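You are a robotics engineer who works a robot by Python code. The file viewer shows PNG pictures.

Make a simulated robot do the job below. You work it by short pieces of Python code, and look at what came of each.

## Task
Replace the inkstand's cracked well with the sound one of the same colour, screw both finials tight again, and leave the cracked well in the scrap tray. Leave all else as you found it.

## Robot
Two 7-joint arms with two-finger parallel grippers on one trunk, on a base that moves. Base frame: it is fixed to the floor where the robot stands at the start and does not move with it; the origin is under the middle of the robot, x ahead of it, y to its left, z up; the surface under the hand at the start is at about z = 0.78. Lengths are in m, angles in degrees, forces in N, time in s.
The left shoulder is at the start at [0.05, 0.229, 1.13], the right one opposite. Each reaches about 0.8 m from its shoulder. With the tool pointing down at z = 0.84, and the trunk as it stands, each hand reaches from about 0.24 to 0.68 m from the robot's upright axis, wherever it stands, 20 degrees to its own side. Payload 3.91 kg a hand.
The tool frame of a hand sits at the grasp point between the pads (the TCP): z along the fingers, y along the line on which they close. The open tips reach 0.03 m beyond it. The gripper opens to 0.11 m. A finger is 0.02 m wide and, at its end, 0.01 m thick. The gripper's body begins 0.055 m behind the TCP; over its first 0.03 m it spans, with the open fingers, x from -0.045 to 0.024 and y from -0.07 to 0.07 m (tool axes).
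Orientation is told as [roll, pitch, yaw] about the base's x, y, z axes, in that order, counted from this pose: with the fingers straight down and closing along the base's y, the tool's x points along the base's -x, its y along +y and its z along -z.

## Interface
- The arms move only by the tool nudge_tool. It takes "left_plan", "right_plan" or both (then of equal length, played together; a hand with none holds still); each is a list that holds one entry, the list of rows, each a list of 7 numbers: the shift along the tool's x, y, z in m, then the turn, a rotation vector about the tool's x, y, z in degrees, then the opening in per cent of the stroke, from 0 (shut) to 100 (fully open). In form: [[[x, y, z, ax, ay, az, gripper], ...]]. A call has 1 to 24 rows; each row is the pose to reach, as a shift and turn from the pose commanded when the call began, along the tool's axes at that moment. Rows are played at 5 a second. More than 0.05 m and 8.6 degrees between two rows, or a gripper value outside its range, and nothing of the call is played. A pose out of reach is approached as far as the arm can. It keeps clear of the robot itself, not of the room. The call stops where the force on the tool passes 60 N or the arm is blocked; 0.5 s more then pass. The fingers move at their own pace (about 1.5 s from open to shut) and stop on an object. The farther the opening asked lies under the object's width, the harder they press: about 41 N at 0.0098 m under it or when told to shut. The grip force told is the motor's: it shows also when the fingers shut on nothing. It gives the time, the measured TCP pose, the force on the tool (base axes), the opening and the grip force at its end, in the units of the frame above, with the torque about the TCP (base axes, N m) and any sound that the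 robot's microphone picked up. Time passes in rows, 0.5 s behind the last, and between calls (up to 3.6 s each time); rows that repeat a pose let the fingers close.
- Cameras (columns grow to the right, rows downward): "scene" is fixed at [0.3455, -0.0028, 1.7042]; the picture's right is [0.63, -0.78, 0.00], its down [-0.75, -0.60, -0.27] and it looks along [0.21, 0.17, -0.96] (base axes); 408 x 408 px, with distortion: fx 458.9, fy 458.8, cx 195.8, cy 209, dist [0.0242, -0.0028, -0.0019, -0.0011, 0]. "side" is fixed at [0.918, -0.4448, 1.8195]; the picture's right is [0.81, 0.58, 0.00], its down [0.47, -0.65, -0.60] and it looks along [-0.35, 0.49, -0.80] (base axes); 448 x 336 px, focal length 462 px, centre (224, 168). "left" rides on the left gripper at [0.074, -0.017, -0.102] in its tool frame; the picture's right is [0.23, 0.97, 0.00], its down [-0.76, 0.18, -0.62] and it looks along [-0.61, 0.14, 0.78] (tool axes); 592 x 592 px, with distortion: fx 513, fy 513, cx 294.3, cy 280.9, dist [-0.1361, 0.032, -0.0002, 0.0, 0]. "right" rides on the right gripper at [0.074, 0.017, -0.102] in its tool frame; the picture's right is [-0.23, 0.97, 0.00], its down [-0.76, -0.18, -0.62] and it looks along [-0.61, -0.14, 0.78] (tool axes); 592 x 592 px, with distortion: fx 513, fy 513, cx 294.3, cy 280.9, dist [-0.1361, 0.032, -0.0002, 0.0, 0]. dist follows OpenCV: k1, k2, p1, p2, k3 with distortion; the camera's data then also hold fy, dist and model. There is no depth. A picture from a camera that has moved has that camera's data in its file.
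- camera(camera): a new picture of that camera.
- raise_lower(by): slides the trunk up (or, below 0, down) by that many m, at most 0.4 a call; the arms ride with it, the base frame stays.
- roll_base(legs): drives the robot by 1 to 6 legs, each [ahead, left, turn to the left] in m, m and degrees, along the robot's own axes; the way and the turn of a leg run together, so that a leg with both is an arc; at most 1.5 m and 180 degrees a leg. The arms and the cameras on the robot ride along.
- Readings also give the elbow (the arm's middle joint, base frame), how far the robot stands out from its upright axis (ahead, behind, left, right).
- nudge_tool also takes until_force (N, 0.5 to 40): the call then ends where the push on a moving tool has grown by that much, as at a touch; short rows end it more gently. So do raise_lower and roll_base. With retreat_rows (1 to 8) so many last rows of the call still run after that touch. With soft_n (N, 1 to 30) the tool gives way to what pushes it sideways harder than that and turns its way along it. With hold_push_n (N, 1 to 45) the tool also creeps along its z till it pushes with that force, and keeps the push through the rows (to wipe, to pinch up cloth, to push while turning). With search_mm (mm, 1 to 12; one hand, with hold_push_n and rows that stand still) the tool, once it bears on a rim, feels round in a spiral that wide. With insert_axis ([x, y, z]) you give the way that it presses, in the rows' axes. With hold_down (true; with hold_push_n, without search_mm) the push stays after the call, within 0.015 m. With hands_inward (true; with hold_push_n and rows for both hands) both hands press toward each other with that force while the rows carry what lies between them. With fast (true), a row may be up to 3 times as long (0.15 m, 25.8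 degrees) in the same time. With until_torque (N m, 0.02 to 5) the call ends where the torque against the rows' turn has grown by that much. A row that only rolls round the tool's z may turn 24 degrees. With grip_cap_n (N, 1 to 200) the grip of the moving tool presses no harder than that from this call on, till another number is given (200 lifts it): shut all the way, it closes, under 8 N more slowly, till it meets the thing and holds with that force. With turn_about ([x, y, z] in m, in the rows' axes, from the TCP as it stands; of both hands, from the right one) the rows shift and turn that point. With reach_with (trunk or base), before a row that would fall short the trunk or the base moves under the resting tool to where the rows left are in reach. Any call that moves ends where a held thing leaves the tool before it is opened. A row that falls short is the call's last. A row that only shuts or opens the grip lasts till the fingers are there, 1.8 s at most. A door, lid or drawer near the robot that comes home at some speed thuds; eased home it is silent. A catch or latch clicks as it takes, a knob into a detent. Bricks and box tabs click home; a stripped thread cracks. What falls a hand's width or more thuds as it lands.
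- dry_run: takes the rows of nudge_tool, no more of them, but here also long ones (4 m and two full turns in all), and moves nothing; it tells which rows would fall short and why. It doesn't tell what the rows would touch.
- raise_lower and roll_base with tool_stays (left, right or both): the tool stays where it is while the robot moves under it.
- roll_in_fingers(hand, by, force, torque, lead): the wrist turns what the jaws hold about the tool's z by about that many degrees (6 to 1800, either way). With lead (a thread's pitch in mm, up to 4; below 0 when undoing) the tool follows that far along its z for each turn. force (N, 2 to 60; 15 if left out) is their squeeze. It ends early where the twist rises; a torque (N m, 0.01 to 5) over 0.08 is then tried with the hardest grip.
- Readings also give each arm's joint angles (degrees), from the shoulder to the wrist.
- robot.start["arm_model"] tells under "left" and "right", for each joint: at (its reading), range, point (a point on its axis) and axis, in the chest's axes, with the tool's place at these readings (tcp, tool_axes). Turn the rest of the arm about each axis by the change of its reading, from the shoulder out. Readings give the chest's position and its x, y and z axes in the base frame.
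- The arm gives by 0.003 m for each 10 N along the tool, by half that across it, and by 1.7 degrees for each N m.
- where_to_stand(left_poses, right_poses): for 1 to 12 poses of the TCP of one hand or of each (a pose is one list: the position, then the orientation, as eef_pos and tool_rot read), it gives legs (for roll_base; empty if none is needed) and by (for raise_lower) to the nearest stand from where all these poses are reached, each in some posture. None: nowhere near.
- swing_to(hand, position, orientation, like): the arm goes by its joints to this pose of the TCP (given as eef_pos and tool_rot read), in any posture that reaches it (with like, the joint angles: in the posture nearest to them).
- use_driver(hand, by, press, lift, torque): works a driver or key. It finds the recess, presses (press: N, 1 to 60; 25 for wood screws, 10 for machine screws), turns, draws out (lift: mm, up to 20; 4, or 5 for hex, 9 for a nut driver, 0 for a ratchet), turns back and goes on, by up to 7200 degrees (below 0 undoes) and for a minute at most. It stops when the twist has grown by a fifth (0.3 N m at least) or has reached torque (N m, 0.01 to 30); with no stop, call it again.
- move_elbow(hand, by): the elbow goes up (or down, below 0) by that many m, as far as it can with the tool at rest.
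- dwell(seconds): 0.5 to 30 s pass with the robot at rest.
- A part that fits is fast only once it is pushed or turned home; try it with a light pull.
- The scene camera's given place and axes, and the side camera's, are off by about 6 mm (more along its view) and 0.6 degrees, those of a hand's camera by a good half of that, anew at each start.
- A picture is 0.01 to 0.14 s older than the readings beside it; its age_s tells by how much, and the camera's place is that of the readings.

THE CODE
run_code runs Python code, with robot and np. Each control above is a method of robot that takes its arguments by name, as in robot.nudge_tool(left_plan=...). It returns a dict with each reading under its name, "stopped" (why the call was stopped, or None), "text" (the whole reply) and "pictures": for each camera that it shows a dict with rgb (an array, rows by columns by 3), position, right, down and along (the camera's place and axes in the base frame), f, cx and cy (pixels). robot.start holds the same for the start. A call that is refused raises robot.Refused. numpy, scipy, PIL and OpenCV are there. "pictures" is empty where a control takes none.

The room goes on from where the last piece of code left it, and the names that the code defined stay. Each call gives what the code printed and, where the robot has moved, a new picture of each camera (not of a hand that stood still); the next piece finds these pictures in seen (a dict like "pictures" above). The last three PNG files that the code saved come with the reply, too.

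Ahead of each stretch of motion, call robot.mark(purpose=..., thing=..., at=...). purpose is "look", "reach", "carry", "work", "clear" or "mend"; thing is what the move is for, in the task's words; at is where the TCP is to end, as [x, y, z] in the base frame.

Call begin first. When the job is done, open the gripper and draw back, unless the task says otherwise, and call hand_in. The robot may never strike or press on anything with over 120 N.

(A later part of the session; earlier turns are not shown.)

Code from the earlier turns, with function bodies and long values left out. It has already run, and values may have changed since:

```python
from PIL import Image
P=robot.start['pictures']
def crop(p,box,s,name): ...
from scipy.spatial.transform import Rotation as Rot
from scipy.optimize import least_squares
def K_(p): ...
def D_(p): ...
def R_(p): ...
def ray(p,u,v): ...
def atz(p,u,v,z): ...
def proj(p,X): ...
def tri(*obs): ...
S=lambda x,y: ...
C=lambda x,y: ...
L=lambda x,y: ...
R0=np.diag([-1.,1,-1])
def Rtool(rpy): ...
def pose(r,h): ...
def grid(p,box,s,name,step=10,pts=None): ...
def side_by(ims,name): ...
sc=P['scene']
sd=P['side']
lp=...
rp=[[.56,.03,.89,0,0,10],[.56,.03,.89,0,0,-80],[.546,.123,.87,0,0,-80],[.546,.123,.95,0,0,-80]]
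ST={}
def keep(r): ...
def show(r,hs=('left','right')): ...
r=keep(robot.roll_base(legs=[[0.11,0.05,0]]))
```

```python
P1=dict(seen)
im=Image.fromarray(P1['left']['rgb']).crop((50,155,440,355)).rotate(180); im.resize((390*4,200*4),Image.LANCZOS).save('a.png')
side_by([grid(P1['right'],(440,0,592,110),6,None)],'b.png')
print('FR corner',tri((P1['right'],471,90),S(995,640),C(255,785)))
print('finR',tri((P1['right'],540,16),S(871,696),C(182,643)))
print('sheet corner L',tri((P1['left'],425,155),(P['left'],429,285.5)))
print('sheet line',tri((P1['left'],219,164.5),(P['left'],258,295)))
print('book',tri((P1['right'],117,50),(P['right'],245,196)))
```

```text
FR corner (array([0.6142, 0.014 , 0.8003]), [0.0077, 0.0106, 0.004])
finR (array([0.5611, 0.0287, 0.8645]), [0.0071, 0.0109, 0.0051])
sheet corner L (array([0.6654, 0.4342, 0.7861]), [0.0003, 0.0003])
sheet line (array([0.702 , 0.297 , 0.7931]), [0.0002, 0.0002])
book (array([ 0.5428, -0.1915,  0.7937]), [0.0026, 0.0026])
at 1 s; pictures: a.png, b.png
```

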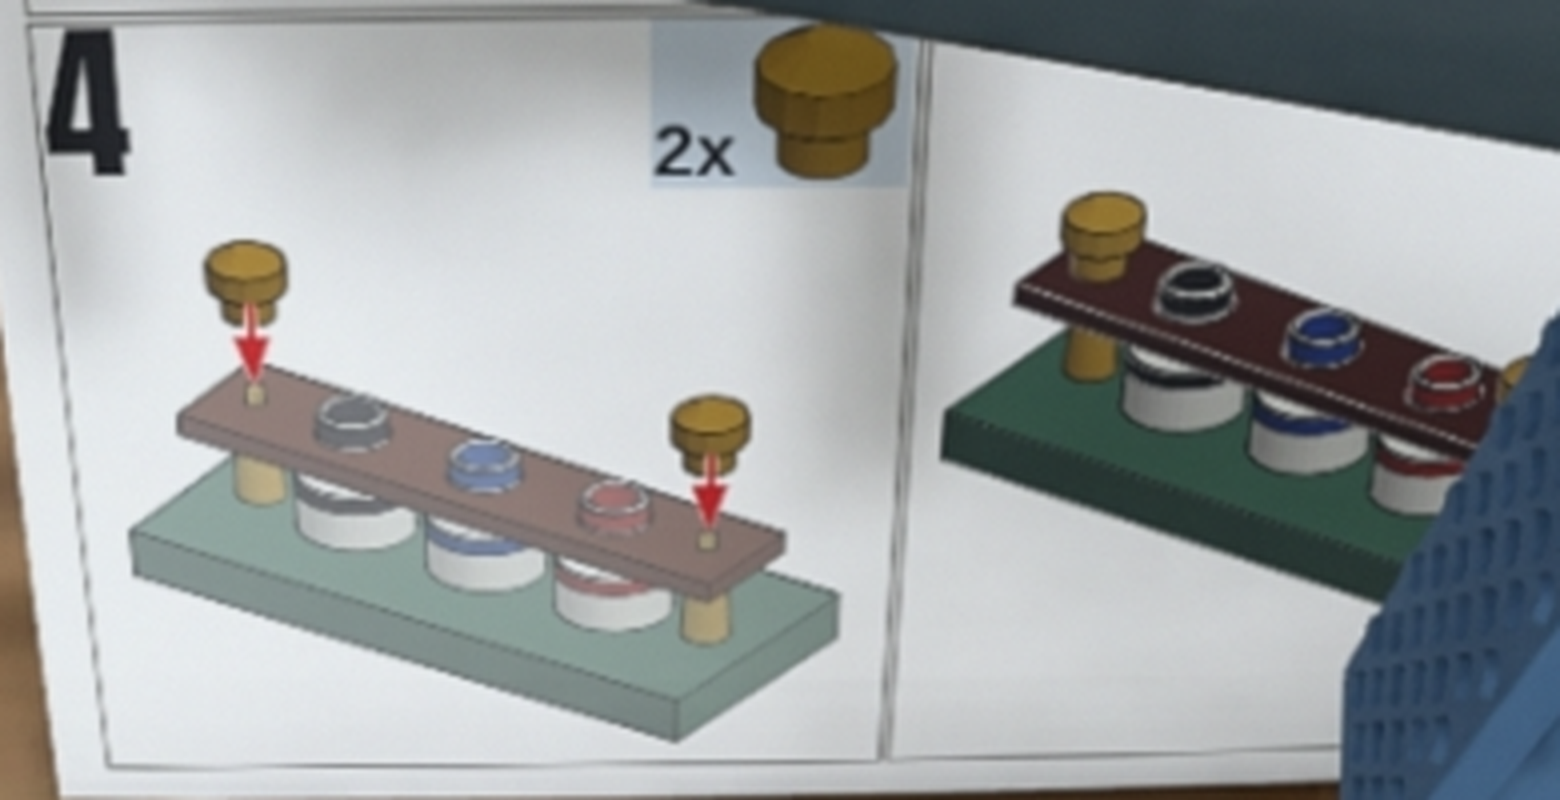

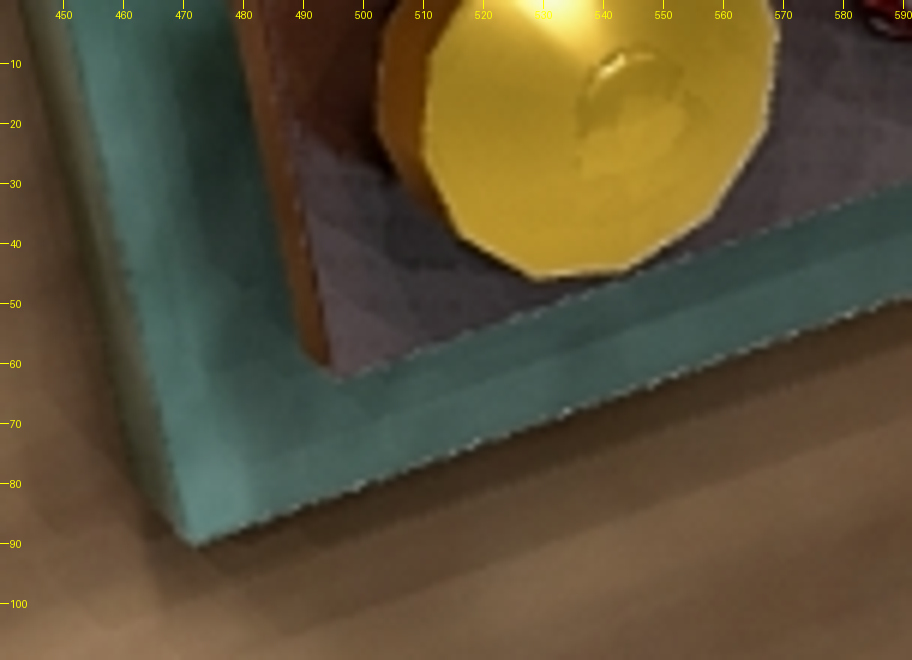

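```python
from scipy.spatial.transform import Slerp
def Ry(yaw,pitch=0,roll=0): return Rtool([roll,pitch,yaw])
def path(p0,Ra,g0,wps,step=0.035,astep=7.5,rad=0.02,n=None):
    """dense polyline through wps (pos,R,grip), corners rounded, resampled with eased ends"""
    ps=[np.array(p0,float)]+[np.array(w[0],float) for w in wps]
    Rs=Rot.from_matrix([Ra]+[w[1] for w in wps]); gs=[g0]+[w[2] for w in wps]
    c=[0]
    for i in range(len(wps)):
        c.append(c[-1]+max(np.linalg.norm(ps[i+1]-ps[i])/step,np.degrees((Rs[i].inv()*Rs[i+1]).magnitude())/astep,1e-3))
    c=np.array(c);ps=np.array(ps);sl=Slerp(c,Rs)
    if n is None: n=max(1,int(np.ceil(c[-1]*1.12))+(1 if c[-1]>1.2 else 0))
    u=np.arange(1,n+1)/n
    s=c[-1]*(u-0.12*np.sin(2*np.pi*u)/(2*np.pi)*2)
    s[-1]=c[-1]
    def pos(t):
        p=np.array([np.interp(t,c,ps[:,k]) for k in range(3)])
        for i in range(1,len(c)-1):
            va=(ps[i]-ps[i-1])/(c[i]-c[i-1]);vb=(ps[i+1]-ps[i])/(c[i+1]-c[i])
            w=min(rad/step,(c[i]-c[i-1])/2,(c[i+1]-c[i])/2)
            if abs(t-c[i])<w: p=p+(vb-va)*(w-abs(t-c[i]))**2/(4*w)
        return p
    return [(pos(t),sl(min(t,c[-1])).as_matrix(),float(np.interp(t,c,gs))) for t in s]
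def rows_of(p0,Ra,pl):
    return [[*map(float,Ra.T@(p-p0)),*map(float,np.degrees(Rot.from_matrix(Ra.T@R).as_rotvec())),float(g)] for p,R,g in pl]
G={'left':100.,'right':100.}
CMD={h:pose(ST,h) for h in G}
def plan(h,wps,**k):
    p0,Ra=CMD[h]; return rows_of(p0,Ra,path(p0,Ra,G[h],wps,**k))
def run(plans,**kw):
    r=keep(robot.nudge_tool(**{h+'_plan':[v] for h,v in plans.items()},**kw))
    for h,v in plans.items():
        p0,Ra=CMD[h];w=v[-1];G[h]=w[6]
        if r['stopped'] or any(k in kw for k in('hold_push_n','soft_n')): CMD[h]=pose(r,h)
        else: CMD[h]=(p0+Ra@np.array(w[:3]),Ra@Rot.from_rotvec(np.radians(w[3:6])).as_matrix())
    show(r,list(plans))
    for h in plans: print(h,'cmd',CMD[h][0],'meas-cmd mm',(pose(r,h)[0]-CMD[h][0])*1000)
    return r
def go(h,wps,step=0.035,astep=7.5,rad=0.02,n=None,**kw):
    return run({h:plan(h,wps,step=step,astep=astep,rad=rad,n=n)},**kw)
tgt=[0.526,0.214,0.94]
rows=plan('left',[(tgt,Ry(10),50)])
d=robot.dry_run(left_plan=[rows]);print(d['text'])
```

```text
every row is in reach
at 1 s; pictures: scene, side
```

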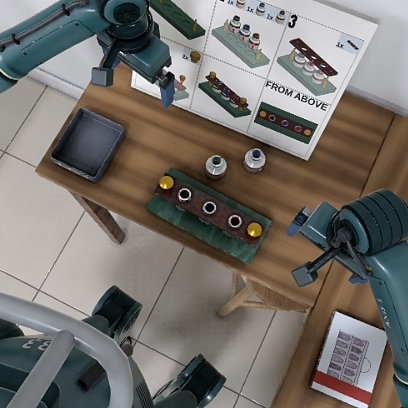

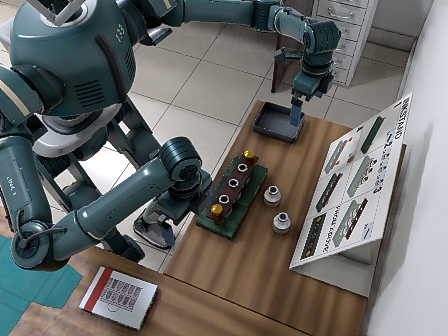

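```python
robot.mark(purpose='reach',thing='left finial',at=tgt)
r=run({'left':rows})
```

```text
t 3.3 stopped None
left [0.5266, 0.2123, 0.9415] [-0.1, 0.1, 9.8] F [-0.8, -0.1, -0.6] T [0.0, 0.0, 0.04] w 0.0548 0.1 q [77.1, 43.8, -74.0, 112.9, 84.1, -99.8, 77.2]
left cmd [0.526 0.214 0.94 ] meas-cmd mm [ 0.6 -1.7  1.5]
at 3 s; pictures: scene, left, side
```

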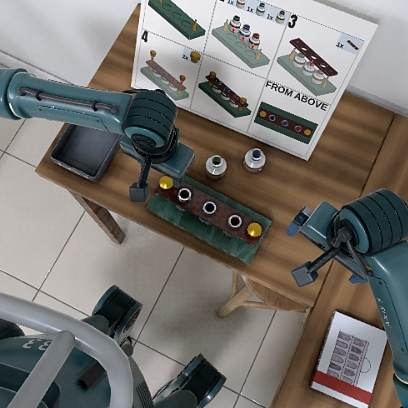

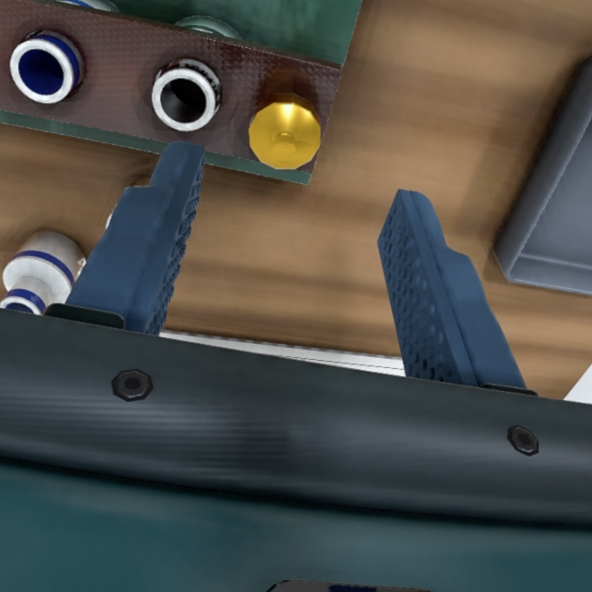

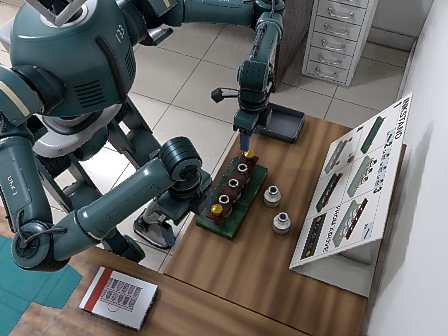

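```python
P2=dict(seen)
rc=robot.camera(camera='left'); print(rc['text'])
print(r['pictures']['left']['position'] if 'left' in r['pictures'] else None, P2['left']['position'], rc['pictures']['left']['position'])
grid(P2['left'],(140,0,380,200),5,'a.png')
grid(P['left'],(40,10,230,150),6,'b.png')
grid(P2['left'],(0,0,140,120),8,'c.png')
```

```text
taken
None [0.4561 0.1841 1.0423] [0.4561 0.1841 1.0423]
at 3 s; pictures: a.png, b.png, c.png
```

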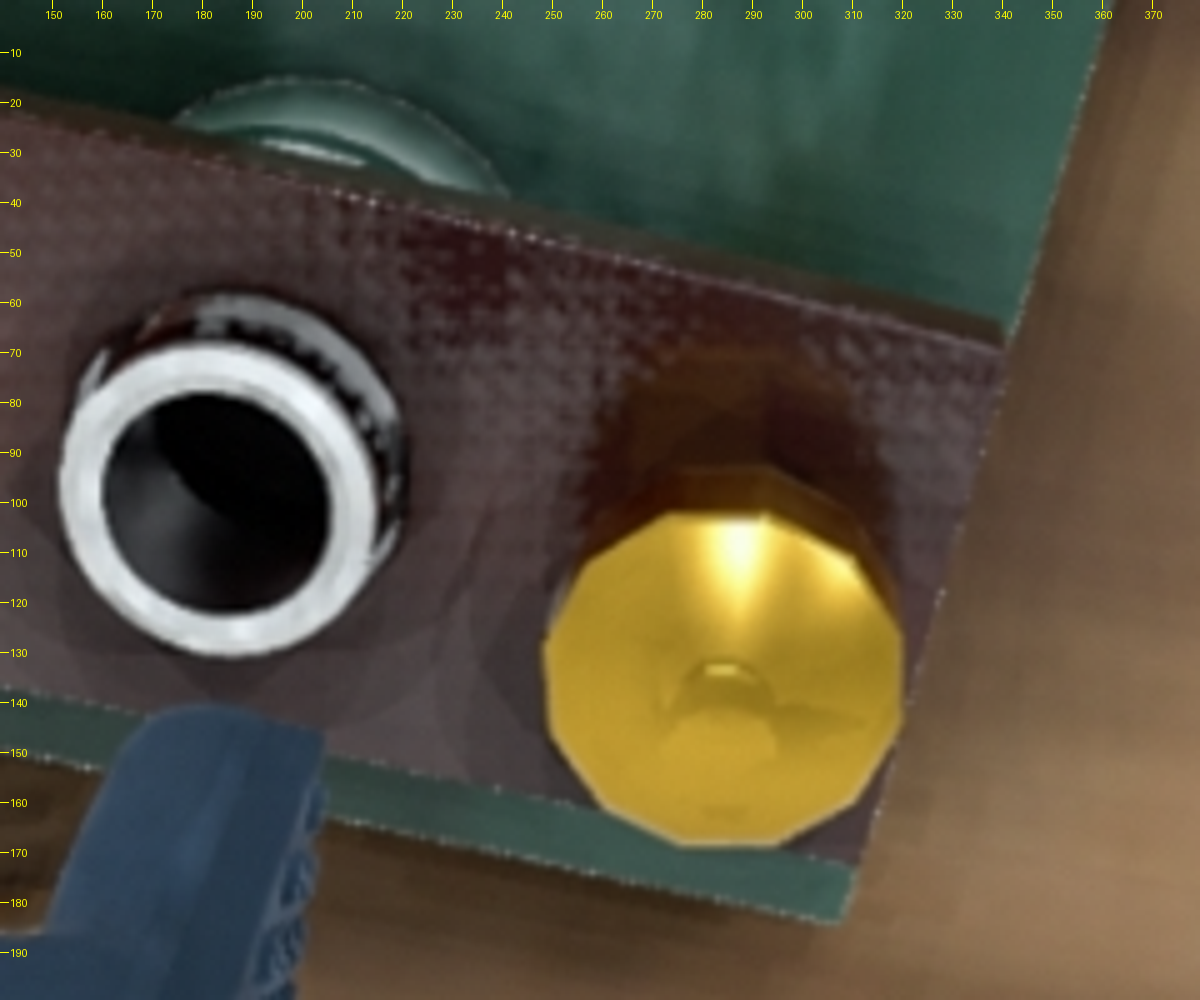

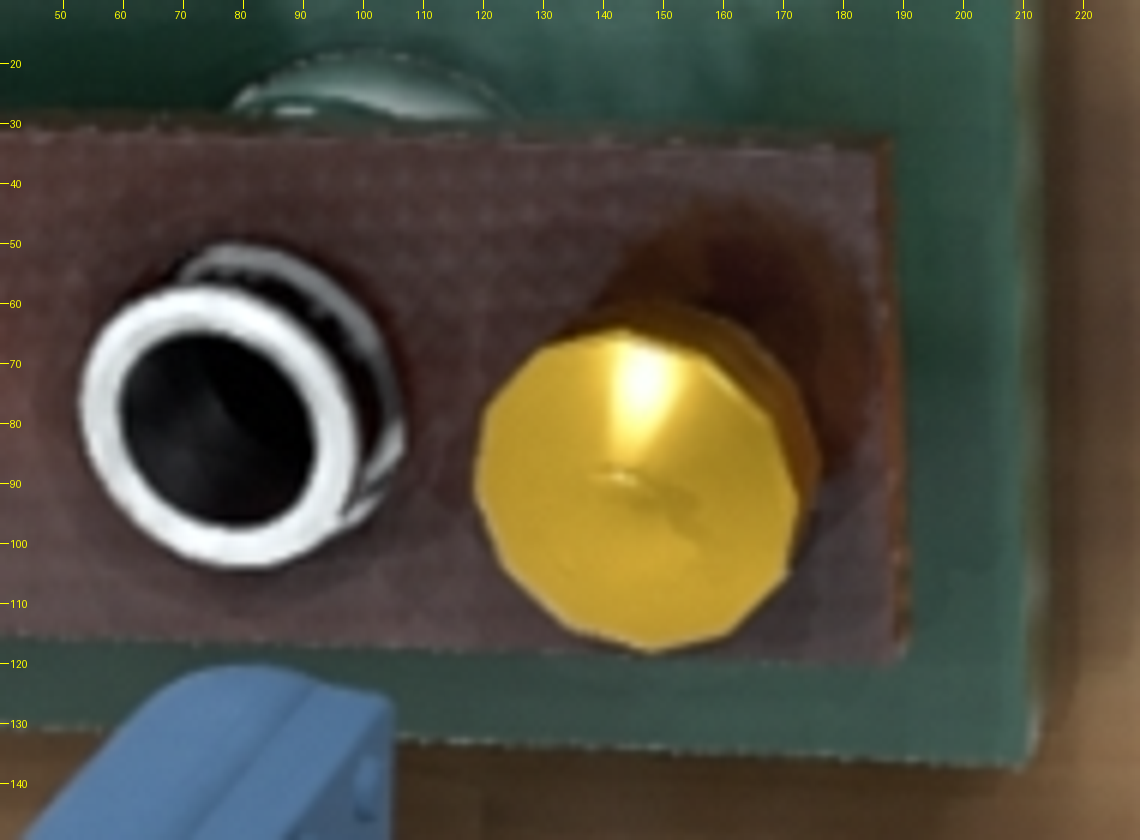

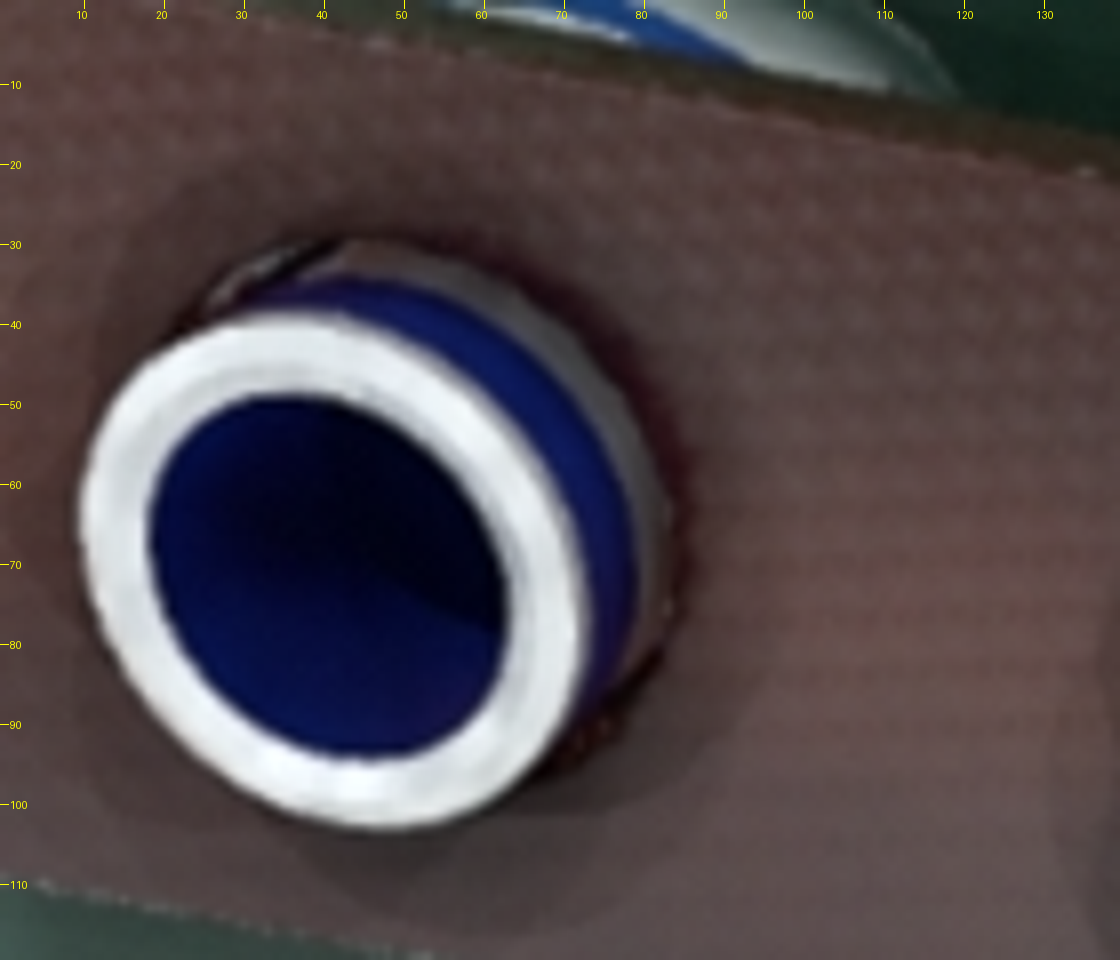

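```python
# nominal mounts (tool frame)
def ortho(M):
    U,_,Vt=np.linalg.svd(M);return U@Vt
MP={'left':np.array([.074,-.017,-.102]),'right':np.array([.074,.017,-.102])}
MR={'left':ortho(np.array([[.2276,.9738,0],[-.7612,.1779,-.6236],[-.6073,.1419,.7817]]).T),'right':ortho(np.array([[-.2276,.9738,0],[-.7612,-.1779,-.6236],[-.6073,-.1419,.7817]]).T)}
for h,pp,rr in(('left',P,robot.start),('right',P,robot.start),('left',P2,r),('right',P1,r)):
    p,R=pose(rr,h);c=pp[h];print(h,R.T@(c['position']-p),np.degrees(Rot.from_matrix(MR[h].T@R.T@R_(c)).as_rotvec()))
def corr(p,x):
    """camera with correction x=(dpos in cam axes, drot in cam axes)"""
    R=ortho(R_(p));q=dict(p);q['position']=np.array(p['position'])+R@x[:3]
    R2=R@Rot.from_rotvec(x[3:]).as_matrix();q['right'],q['down'],q['along']=R2.T;return q
A=P['left'];B=P2['left']
fa=lambda x,y:(40+x/6-.5,10+y/6-.5);fb=lambda x,y:(140+x/5-.5,y/5-.5)
vB=[(670,513),(767,513),(853,556),(902,635),(902,720),(857,802),(778,846),(683,846),(602,808),(552,732),(543,650),(587,566)]
vA=[(541,347),(622,329),(703,352),(768,415),(798,497),(788,573),(728,635),(652,651),(568,632),(505,567),(475,482),(483,404)]
X=np.array([tri((A,*fa(*a)),(B,*fb(*b)))[0] for a,b in zip(vA,vB)]);print(X,X.mean(0),np.linalg.norm(X-X.mean(0),axis=1))
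print('bar NL',tri((A,*fa(875,152)),(B,*fb(1003,350))))
print('bar FL',tri((A,*fa(890,660)),(B,*fb(856,866))))
print('base FL',tri((A,*fa(1025,765)),(B,*fb(840,922))))
print('black',tri((A,*fa(218,428)),(B,*fb(217,501))))
```

```text
left [ 0.0729 -0.0167 -0.103 ] [ 0.0261  0.128  -0.016 ]
right [ 0.0738  0.0171 -0.1022] [0.0258 0.0644 0.0374]
left [ 0.0744 -0.016  -0.1006] [-0.0823 -0.1152 -0.1161]
right [ 0.0744  0.0182 -0.1001] [0.1215 0.1069 0.1036]
[[0.5171 0.201  0.8599]
 [0.5144 0.2075 0.8597]
 [0.5146 0.2144 0.8605]
 [0.5188 0.2202 0.8605]
 [0.5254 0.2232 0.8595]
 [0.5327 0.2229 0.859 ]
 [0.5385 0.2186 0.8601]
 [0.5419 0.2119 0.8589]
 [0.541  0.2048 0.8599]
 [0.5364 0.1991 0.8599]
 [0.5298 0.1962 0.8603]
 [0.5225 0.1968 0.8612]] [0.5278 0.2097 0.86  ] [0.0138 0.0136 0.0139 0.0138 0.0137 0.0141 0.0139 0.0143 0.0142 0.0137
 0.0137 0.014 ]
bar NL (array([0.5026, 0.2226, 0.835 ]), [0.0003, 0.0003])
bar FL (array([0.5474, 0.2298, 0.8378]), [0.0003, 0.0003])
base FL (array([0.574 , 0.2407, 0.7944]), [0.0, 0.0])
black (array([0.5344, 0.1693, 0.8458]), [0.0001, 0.0001])
at 3 s; pictures: none, as the robot has not moved
```

```python
side_by([grid(B,(150,130,230,240),8,None),grid(B,(360,170,440,280),8,None)],'a.png')
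p,R=pose(r,'left')
def toolcam(h):
    c=dict(P[h]);c['position']=MP[h];c['right'],c['down'],c['along']=MR[h].T;return c
for y in(-.0274,.0274):
    for x in(-.01,.01): print(x,y,proj(toolcam('left'),[x,y,.03]))
for y in(-.055,.055):
    for x in(-.01,.01): print(x,y,proj(toolcam('left'),[x,y,.03]),proj(toolcam('right'),[x,y,.03]))
```

```text
-0.01 -0.0274 [[196.7856 213.4347]]
0.01 -0.0274 [[205.322  153.1249]]
-0.01 0.0274 [[371.1178 247.5208]]
0.01 0.0274 [[392.5585 192.8052]]
-0.01 -0.055 [[105.139  196.1425]] [[137.2422 263.7361]]
0.01 -0.055 [[106.4279 133.8191]] [[110.8752 212.2207]]
-0.01 0.055 [[451.3578 263.7361]] [[483.461  196.1425]]
0.01 0.055 [[477.7248 212.2207]] [[482.1721 133.8191]]
at 3 s; pictures: a.png
```

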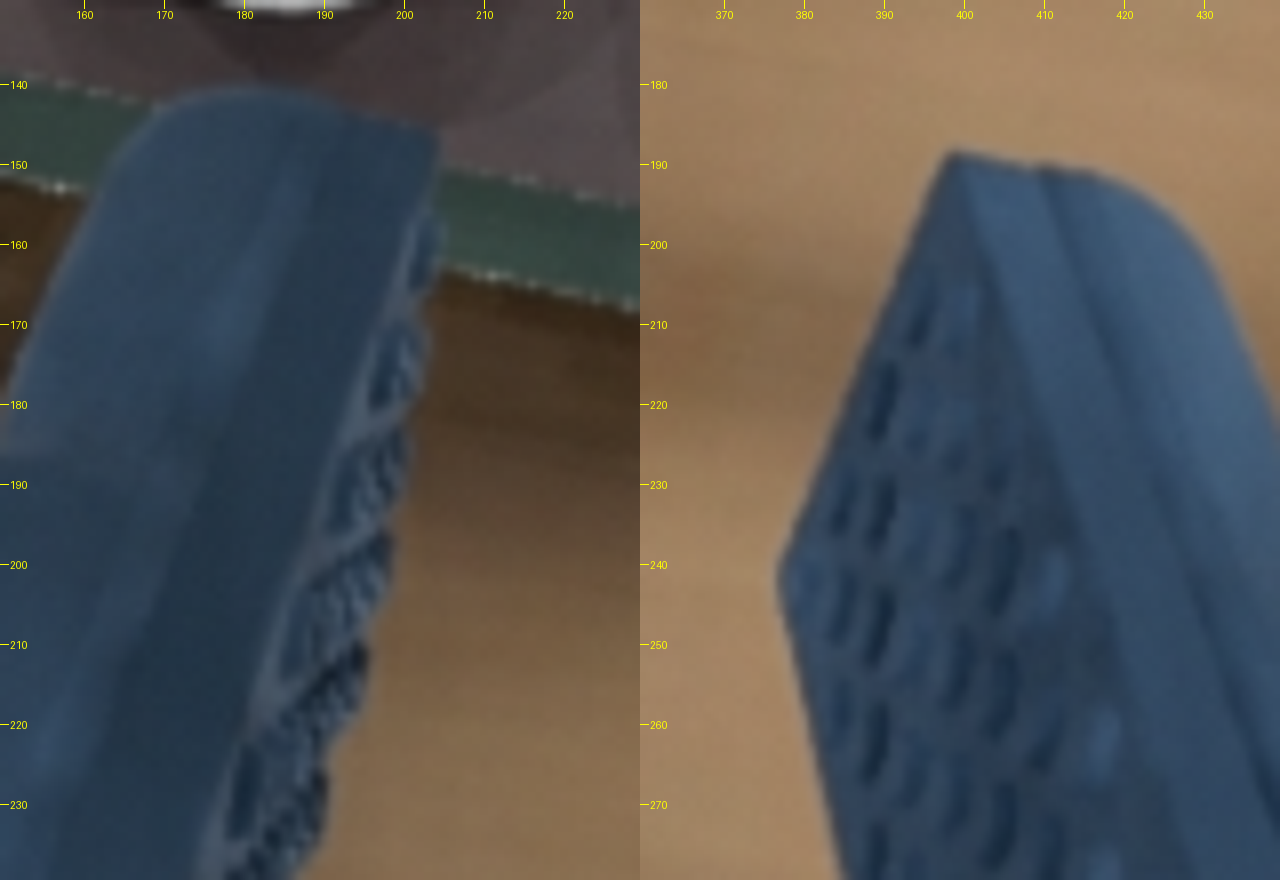

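```python
FING={'left':[(.11,-1,-1,103.3,187.5),(.11,1,-1,105,126),(.11,-1,1,457.3,258.5),(.11,1,1,483.5,208),(.055,1,-1,204.3,145.5),(.055,1,1,398,188),(.055,-1,1,376.3,241.5)],
      'right':[(.11,-1,-1,131,258.5),(.11,1,-1,105.5,209.3),(.11,-1,1,485.5,190),(.11,1,1,485.3,129)]}
SCR={'left':[(132,385),(523,440)],'right':[(73,442),(467,386)]}
VIEWS={'A':('left',A),'B':('left',B),'A1':('left',P1['left']),'R0':('right',P['right']),'R1':('right',P1['right']),'S':('scene',P['scene']),'C':('side',P['side'])}
OBS=[] # (view, point name, u, v, sigma)
for i,(a,b) in enumerate(zip(vA,vB)):
    OBS+=[('A',f'fl{i}',*fa(*a),.7),('B',f'fl{i}',*fb(*b),.7)]
OBS+=[('A','barNL',*fa(875,152),1),('B','barNL',*fb(1003,350),1),('A','barFL',*fa(890,660),1),('B','barFL',*fb(856,866),1),('A','baseFL',*fa(1025,765),1),('B','baseFL',*fb(840,922),1),
 ('A','black',*fa(218,428),.7),('B','black',*fb(217,501),.7),('S','black',*S(383,451)[1:],.5),('C','black',*C(313,438)[1:],.5),('S','baseFL',*S(285,265)[1:],.8),('C','baseFL',*C(438,440)[1:],.8),
 ('B','blue',40.5,71,1),('S','blue',*S(557,544)[1:],.5),('C','blue',*C(268,514)[1:],.5),('S','red',*S(735,637)[1:],.5),('C','red',*C(220,595)[1:],.5),
 ('R1','baseFR',471.5,90,1),('S','baseFR',*S(995,640)[1:],.8),('C','baseFR',*C(255,785)[1:],.8),
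 ('R0','baseNR',450+303/4-.5,30+277/4-.5,1),('S','baseNR',*S(830,935)[1:],.8),('C','baseNR',*C(82,710)[1:],.8),
 ('R1','finR',539.5,17,1.5),('S','finR',*S(871,696)[1:],.5),('C','finR',*C(182,643)[1:],.5),
 ('A','finL',*fa(637,491),.7),('B','finL',*fb(725,682),.7),('S','finL',*S(255,367)[1:],.5),('C','finL',*C(344,369)[1:],.5),
 ('A','sheetL',429,285.5,1),('A1','sheetL',425,155,1),('S','sheetL',132,86.5,.8),
 ('S','spB',*S(886,167)[1:],.5),('C','spB',*C(515,681)[1:],.5),('S','spG',*S(607,215)[1:],.5),('C','spG',*C(466,549)[1:],.5),('A','spG',85.5,222,2),('A1','spG',0,38,3)]
CAMS=['left','right','scene','side']
def bundle(verbose=True):
    names=sorted({o[1] for o in OBS}); vs=[v for v in VIEWS if VIEWS[v][0] in MP]
    X0=[tri(*[(VIEWS[o[0]][1],o[2],o[3]) for o in OBS if o[1]==n])[0] for n in names]
    x0=np.r_[np.zeros(24),.03,.001,.01,.024,.027,-.055,np.zeros(6*len(vs)),np.ravel(X0)];k0=30+6*len(vs)
    def f(x):
        cx={c:x[6*i:6*i+6] for i,c in enumerate(CAMS)};res=[]
        for c in CAMS: res+=list(cx[c]/(np.r_[[.002,.002,.003],[.004]*3] if c in MP else np.r_[[.005,.005,.009],[.008]*3]))
        res+=[(x[24]-.03)/.002,(x[25]-.001)/.001,(x[26]-.01)/.0005,(x[27]-.024)/.01,(x[28]-.027)/.02,(x[29]+.06)/.02]
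        for h in MP:
            tc=corr(toolcam(h),cx[h])
            for w,sx,sy,u,v in FING[h]: res+=list((proj(tc,[sx*x[26],sy*(w/2+x[25]),x[24]])[0]-[u,v])/.7)
            for sy,uv in zip((-1,1),SCR[h]): res+=list((proj(tc,[x[27],sy*x[28],x[29]])[0]-uv)/1.)
        cs={}
        for v,(c,p) in VIEWS.items():
            d=np.zeros(6)
            if v in vs:
                j=30+6*vs.index(v);d=x[j:j+6];res+=list(d/np.r_[[.0006]*3,[.0015]*3])
            cs[v]=corr(p,cx[c]+d)
        Xs=x[k0:].reshape(-1,3)
        for v in VIEWS:
            oo=[o for o in OBS if o[0]==v]
            if oo: res+=list(((proj(cs[v],Xs[[names.index(o[1]) for o in oo]])-np.array([o[2:4] for o in oo]))/np.array([o[4] for o in oo])[:,None]).ravel())
        f.cs=cs;return np.array(res)
    s=least_squares(f,x0,x_scale=.001,loss='soft_l1');f(s.x)
    global CX,PT,CS
    CX={c:s.x[6*i:6*i+6] for i,c in enumerate(CAMS)};PT=dict(zip(names,s.x[k0:].reshape(-1,3)));CS=f.cs
    cov=np.linalg.pinv(s.jac.T@s.jac);sd_=np.sqrt(np.diag(cov))
    if verbose:
        print('cost',s.cost,len(s.fun),'tip',s.x[24:30],sd_[24:30])
        for c in CAMS:print(c,CX[c][:3]*1000,np.degrees(CX[c][3:]))
        for i,n in enumerate(names):
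            if not n[-1].isdigit(): print(n,PT[n],sd_[k0+3*i:k0+3*i+3]*1000)
bundle()
print(np.mean([PT[f'fl{i}'] for i in range(12)],0))
```

```text
cost 15.239609251729915 216 tip [ 0.03    0.0006  0.0096  0.0232  0.0251 -0.0638] [0.0015 0.0003 0.0001 0.0009 0.0005 0.0016]
left [-0.8852  1.3463  1.9146] [-0.1004  0.0761 -0.1508]
right [-1.0146  1.3118  1.9009] [0.05   0.5389 0.0115]
scene [4.0393 7.4776 2.0069] [-0.5055  0.1046 -0.1773]
side [ 0.4303  0.8569 -3.4406] [-0.212  -0.0165 -0.0729]
barFL [0.5482 0.2299 0.8417] [1.3656 0.7425 3.0583]
barNL [0.5042 0.2227 0.839 ] [0.9714 0.6958 3.0069]
baseFL [0.5736 0.2405 0.8005] [1.4446 0.8795 3.1427]
baseFR [0.6129 0.0093 0.7976] [1.6029 1.3159 4.161 ]
baseNR [ 0.5163 -0.0066  0.7964] [1.493  1.3741 3.6284]
black [0.5353 0.1706 0.8502] [1.0074 0.6711 2.4563]
blue [0.5443 0.1166 0.8504] [0.9903 0.8091 2.2683]
finL [0.5288 0.2101 0.8631] [0.9685 0.6171 2.3872]
finR [0.5602 0.0227 0.8634] [1.1125 1.1603 3.0476]
red [0.5539 0.0624 0.8511] [1.2578 1.2383 3.3436]
sheetL [0.6692 0.4348 0.7835] [2.6795 2.3667 5.1772]
spB [0.696  0.1151 0.8349] [1.5195 1.5224 3.4974]
spG [0.6349 0.1697 0.8325] [1.328  0.9912 2.6449]
[0.5289 0.2101 0.8635]
at 3 s; pictures: none, as the robot has not moved
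```

```python
tgt=[0.5289,0.2101,0.886]
robot.mark(purpose='reach',thing='left finial',at=tgt)
r=go('left',[([0.5289,0.2101,0.905],Ry(22),38),(tgt,Ry(24),36)],step=0.016)
```

```text
t 4.6 stopped None
left [0.5283, 0.2093, 0.8861] [0.0, 0.1, 23.8] F [0.2, -0.8, 0.2] T [0.01, 0.0, -0.01] w 0.0396 0.0 q [71.0, 43.0, -76.7, 111.1, 77.2, -94.9, 89.7]
left cmd [0.5289 0.2101 0.886 ] meas-cmd mm [-0.6 -0.8  0.1]
at 5 s; pictures: scene, left, side
```

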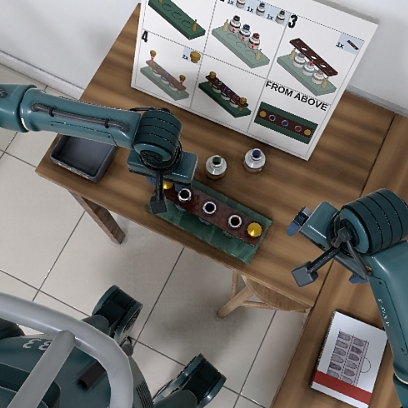

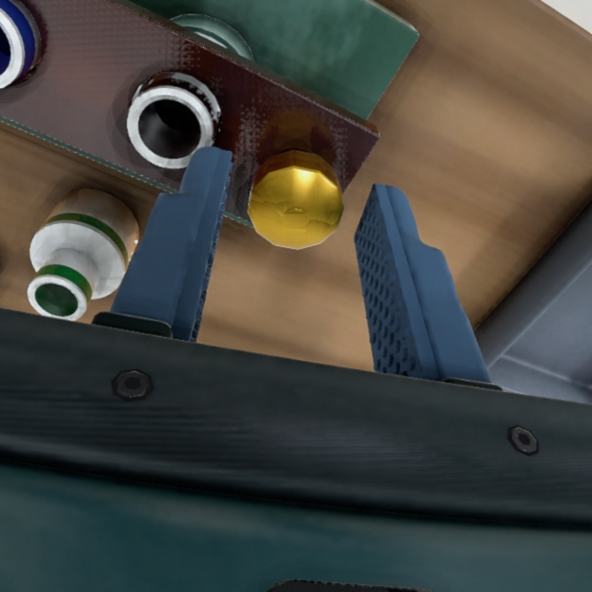

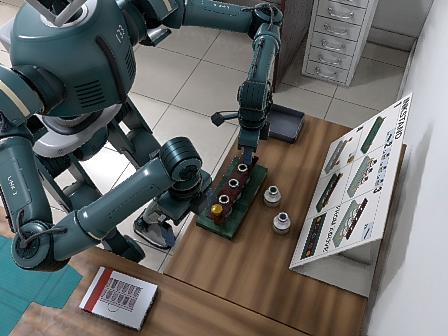

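```python
P3=dict(seen);Cc=P3['left']
cc=corr(Cc,CX['left'])
pts=proj(cc,[PT[f'fl{i}'] for i in range(12)]+[PT[n] for n in('barNL','black','spG')])
grid(Cc,(220,120,400,270),7,'a.png',pts=pts)
grid(Cc,(10,60,240,330),4.5,'b.png',pts=pts)
grid(Cc,(340,0,440,150),6,'c.png',pts=pts)
print(pts)
```

```text
[[292.6804 161.5072]
 [317.6334 166.9582]
 [336.6521 182.5535]
 [343.0887 203.8533]
 [336.1949 223.2039]
 [319.5056 238.8199]
 [296.6686 246.0879]
 [272.3458 240.5408]
 [254.3332 228.392 ]
 [246.6475 207.6519]
 [250.5075 186.9656]
 [268.0574 169.9879]
 [376.1255 131.1354]
 [168.7511 125.3398]
 [ 60.5112 297.5974]]
at 5 s; pictures: a.png, b.png, c.png
```

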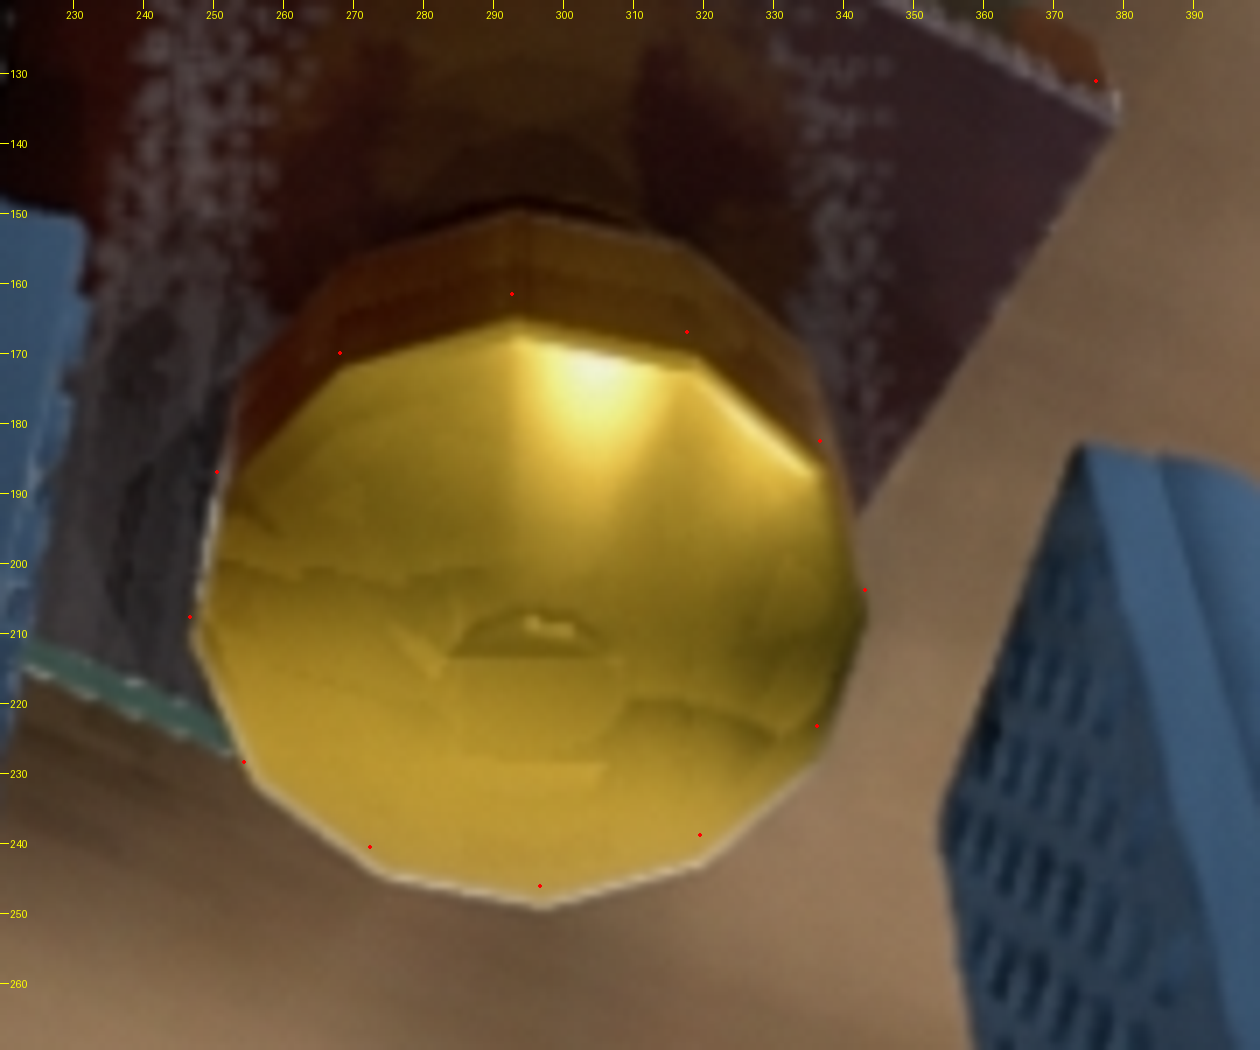

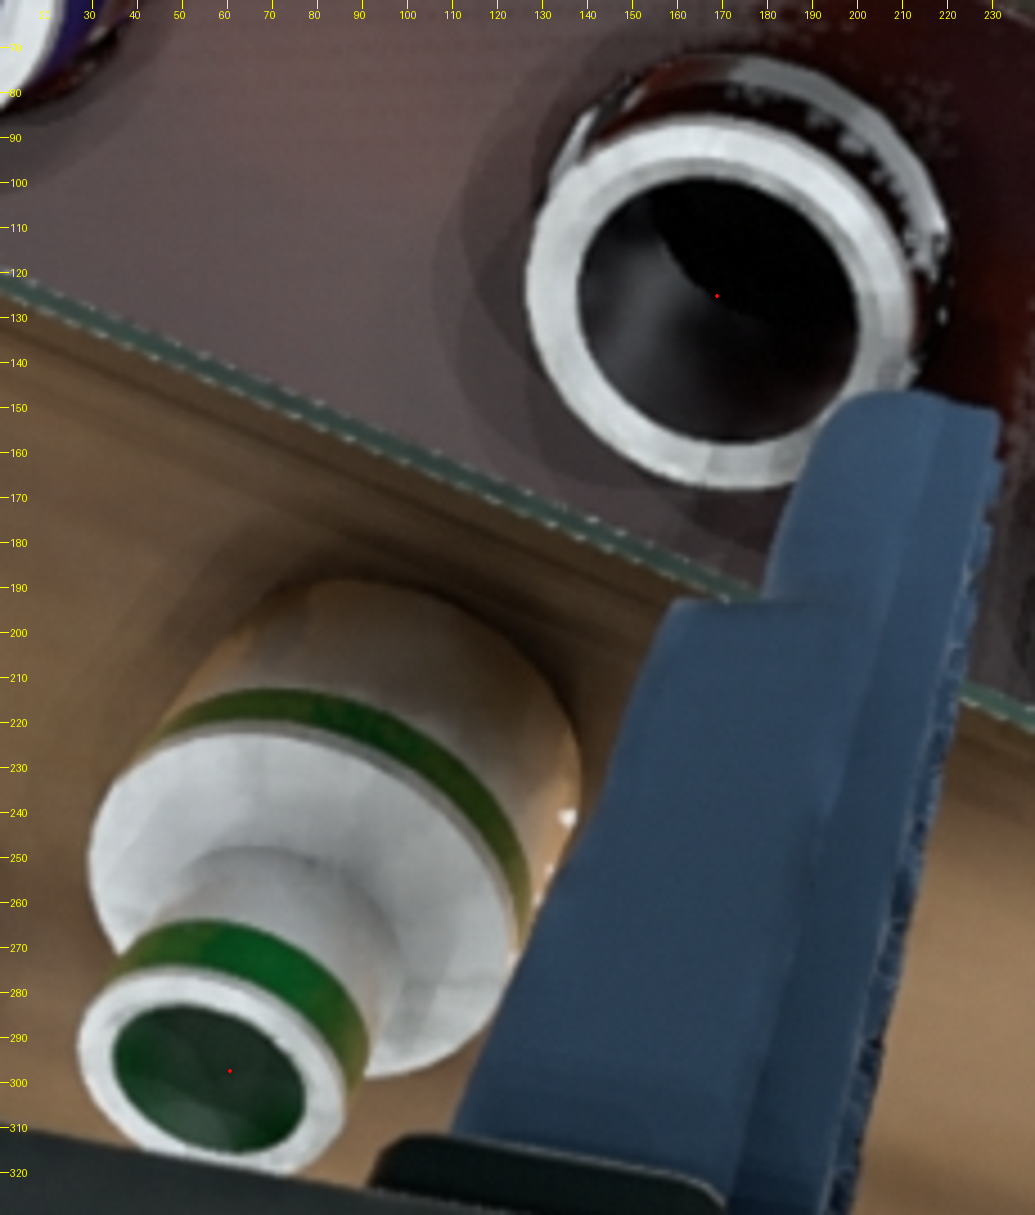

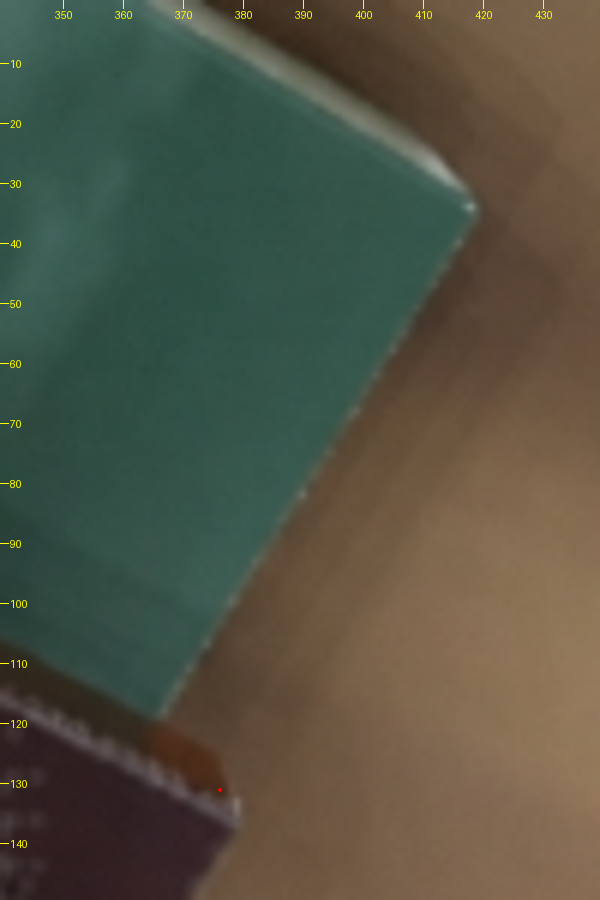

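```python
fc=lambda x,y:(220+x/7-.5,120+y/7-.5)
vC=[(516,318),(699,358),(825,468),(868,612),(826,758),(703,866),(542,910),(382,878),(254,789),(190,640),(225,490),(339,368)]
VIEWS['D']=('left',Cc)
for i,c in enumerate(vC): OBS.append(('D',f'fl{i}',*fc(*c),.7))
OBS+=[('D','barNL',379,137,1),('D','black',10+719/4.5-.5,60+305/4.5-.5,.7),('D','spG',10+210/4.5-.5,60+1075/4.5-.5,.7),('D','baseNL',419,34,1),('S','baseNL',*S(117,540)[1:],.8),('C','baseNL',*C(278,382)[1:],.8)]
OBS=[o for o in OBS if not(o[1]=='spG' and o[0] in('A','A1'))]
FING['left']+=[(.0396,1,-1,231.7,150.7),(.0396,1,1,373.5,182.7),(.0396,-1,1,353.5,237)]
bundle()
fl=np.array([PT[f'fl{i}'] for i in range(12)]);FL=fl.mean(0);print(FL,np.linalg.norm(fl-FL,axis=1).mean(), (np.degrees(np.arctan2(*(fl-FL)[:,1::-1].T))%30))
# in the tool frame at this view
c=CS['D'];tc=corr(toolcam('left'),CX['left'])
def intool(c,tc,X): return tc['position']+R_(tc)@(R_(c).T@(X-c['position']))
print('finial in tool',intool(c,tc,FL),'black',intool(c,tc,PT['black']))
for n,uv in (('head bottom',(293.5,149.3)),):
    o,d=ray(c,*uv);t=np.linalg.lstsq(d[:2,None],(PT['fl0']-o)[:2],rcond=None)[0][0];print(n,o+t*d)
```

```text
cost 19.66105965170351 260 tip [ 0.0302  0.0008  0.0097  0.0232  0.0252 -0.0639] [0.0015 0.0002 0.0001 0.0009 0.0004 0.0016]
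left [-0.9473  1.2341  1.5405] [-0.1458  0.1002 -0.1839]
right [-0.9983  1.2341  1.5349] [0.0258 0.5336 0.0154]
scene [4.1117 5.7967 0.8245] [-0.6206  0.0898 -0.0755]
side [ 0.2543  1.0367 -2.5041] [-0.1653 -0.031  -0.0353]
barFL [0.5478 0.2299 0.8432] [1.2034 0.6969 2.8315]
barNL [0.5036 0.2227 0.8425] [0.6935 0.6902 2.3773]
baseFL [0.5731 0.2405 0.8021] [1.2737 0.8221 2.8921]
baseFR [0.6122 0.0091 0.7991] [1.5264 1.2858 4.0494]
baseNL [0.4762 0.2251 0.7989] [0.7132 1.7321 5.371 ]
baseNR [ 0.5157 -0.0068  0.7976] [1.4172 1.3531 3.5289]
black [0.5351 0.1707 0.8509] [0.8607 0.5106 2.2419]
blue [0.5441 0.1168 0.8512] [0.8855 0.6943 2.1735]
finL [0.5285 0.2101 0.8644] [0.7975 0.5486 2.1631]
finR [0.5597 0.0225 0.8646] [1.0289 1.1187 2.9395]
red [0.5534 0.0623 0.8523] [1.1699 1.1907 3.2206]
sheetL [0.6692 0.4348 0.7839] [2.7333 2.348  5.1836]
spB [0.6953 0.1146 0.8363] [1.4477 1.4255 3.35  ]
spG [0.6335 0.1682 0.8349] [1.3041 0.6539 2.1084]
[0.5285 0.2101 0.8649] 0.013527190747999948 [ 9.4006  9.2965 10.5153 10.4054 10.6488  8.7251  9.2588  9.7142  9.6955
  9.7073  9.1107  8.9923]
finial in tool [ 0.0007 -0.0004  0.0214] black [ 0.0105 -0.0391  0.0354]
head bottom [0.5181 0.2016 0.8549]
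at 5 s; pictures: none, as the robot has not moved
```

```python
p0,Ra=CMD['left'];tgt=p0+Ra@np.array([.0005,-.0003,.0008])
robot.mark(purpose='work',thing='left finial',at=list(map(float,tgt)))
r=run({'left':[[.0005,-.0003,.0008,0,0,0,30],[.0005,-.0003,.0008,0,0,0,0]]})
print(r['text'])
if np.linalg.norm(r['left_force'])<12:
    r=run({'left':[[0,0,0,0,0,-a,0] for a in (2,4,7,10,14)]},until_torque=0.4)
    print(r['text'])
```

```text
t 5.6 stopped None
left [0.5281, 0.2083, 0.8846] [-0.1, 0.1, 23.6] F [1.0, -0.2, 1.2] T [-0.01, -0.04, -0.03] w 0.0253 41.8 q [70.8, 43.0, -76.8, 111.1, 77.1, -94.8, 89.7]
left cmd [0.5286 0.2096 0.8852] meas-cmd mm [-0.4652 -1.3226 -0.6   ]
clock: 5.6
left_eef_pos: [0.5281, 0.2083, 0.8846]
left_tool_rot: [-0.1, 0.1, 23.6]
left_force: [1.0, -0.2, 1.2]
left_torque: [-0.01, -0.04, -0.03]
left_grip_width: 0.0253
left_finger_force: 41.8
left_joint angles: [70.8, 43.0, -76.8, 111.1, 77.1, -94.8, 89.7]
left_elbow: [0.3893, 0.4733, 1.0544]
right_eef_pos: [0.5694, -0.0917, 0.9977]
right_tool_rot: [-0.1, 0.0, 0.0]
right_force: [-0.3, 0.4, 0.3]
right_torque: [-0.01, 0.03, -0.01]
right_grip_width: 0.1102
right_finger_force: 0.0
right_joint angles: [74.2, 31.0, -58.2, 99.9, -100.4, 115.0, -117.3]
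right_elbow: [0.4277, -0.3217, 1.0628]
left joints allow a turn about the tool's z of: [260.0, -80.0]
trunk travel left (down, up): [-0.35, 0.153]
robot x, y, heading: [0.1133, 0.0507, 0.2]
stands out: [0.506, 0.295, 0.49, 0.445]
chest position: [0.1108, 0.0496, 1.1285]
chest axes: [[1.0, 0.0, -0.0001], [0.0, 1.0, 0.0001], [0.0001, -0.0001, 1.0]]
t 7.0 stopped None
left [0.528, 0.2084, 0.8847] [-0.1, 0.1, 38.1] F [0.5, -4.2, 0.6] T [0.02, 0.0, -0.01] w 0.0253 41.6 q [69.8, 42.9, -75.5, 111.1, 76.5, -95.5, 103.8]
left cmd [0.5286 0.2096 0.8852] meas-cmd mm [-0.5652 -1.2226 -0.5   ]
clock: 7.0
left_eef_pos: [0.528, 0.2084, 0.8847]
left_tool_rot: [-0.1, 0.1, 38.1]
left_force: [0.5, -4.2, 0.6]
left_torque: [0.02, 0.0, -0.01]
left_grip_width: 0.0253
left_finger_force: 41.6
left_joint angles: [69.8, 42.9, -75.5, 111.1, 76.5, -95.5, 103.8]
left_elbow: [0.3888, 0.4751, 1.0508]
right_eef_pos: [0.5694, -0.0919, 0.9977]
right_tool_rot: [-0.1, 0.0, 0.0]
right_force: [-0.2, 0.0, -0.3]
right_torque: [0.02, -0.01, 0.01]
right_grip_width: 0.1102
right_finger_force: 0.0
right_joint angles: [74.2, 31.0, -58.2, 99.9, -100.4, 115.0, -117.3]
right_elbow: [0.4277, -0.3217, 1.0628]
left joints allow a turn about the tool's z of: [270.0, -70.0]
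trunk travel left (down, up): [-0.35, 0.153]
robot x, y, heading: [0.1133, 0.0507, 0.2]
stands out: [0.506, 0.295, 0.49, 0.446]
chest position: [0.1108, 0.0493, 1.1285]
chest axes: [[1.0, 0.0, -0.0001], [0.0, 1.0, 0.0004], [0.0001, -0.0004, 1.0]]
at 7 s; pictures: scene, left, side
```

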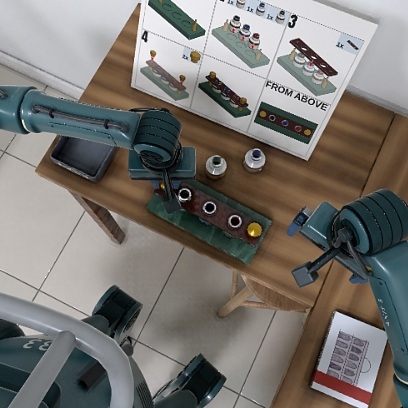

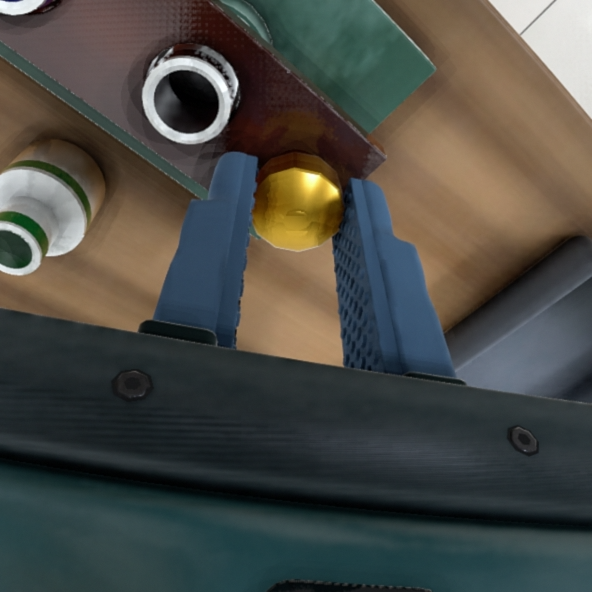

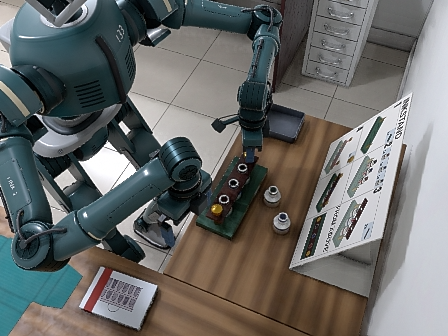

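```python
P4=dict(seen)
def diffim(a,b,box,s,name):
    side_by([grid(a,box,s,None),grid(b,box,s,None),Image.fromarray(np.clip(np.abs(a['rgb'].astype(int)-b['rgb'])*3,0,255).astype('uint8')).crop(box).resize((int((box[2]-box[0])*s),int((box[3]-box[1])*s)))],name)
diffim(P['side'],P4['side'],(185,140,305,250),4,'a.png')
cc=corr(P4['left'],CX['left'])
print(proj(cc,[PT[n] for n in('barNL','black','baseNL')]))
grid(P4['left'],(130,20,450,270),4,'b.png',pts=proj(cc,[PT[n] for n in('barNL','black','baseNL')]+[FL]))
```

```text
[[388.5352 161.6176]
 [188.6454 103.6104]
 [437.4528  71.8448]]
at 7 s; pictures: a.png, b.png
```

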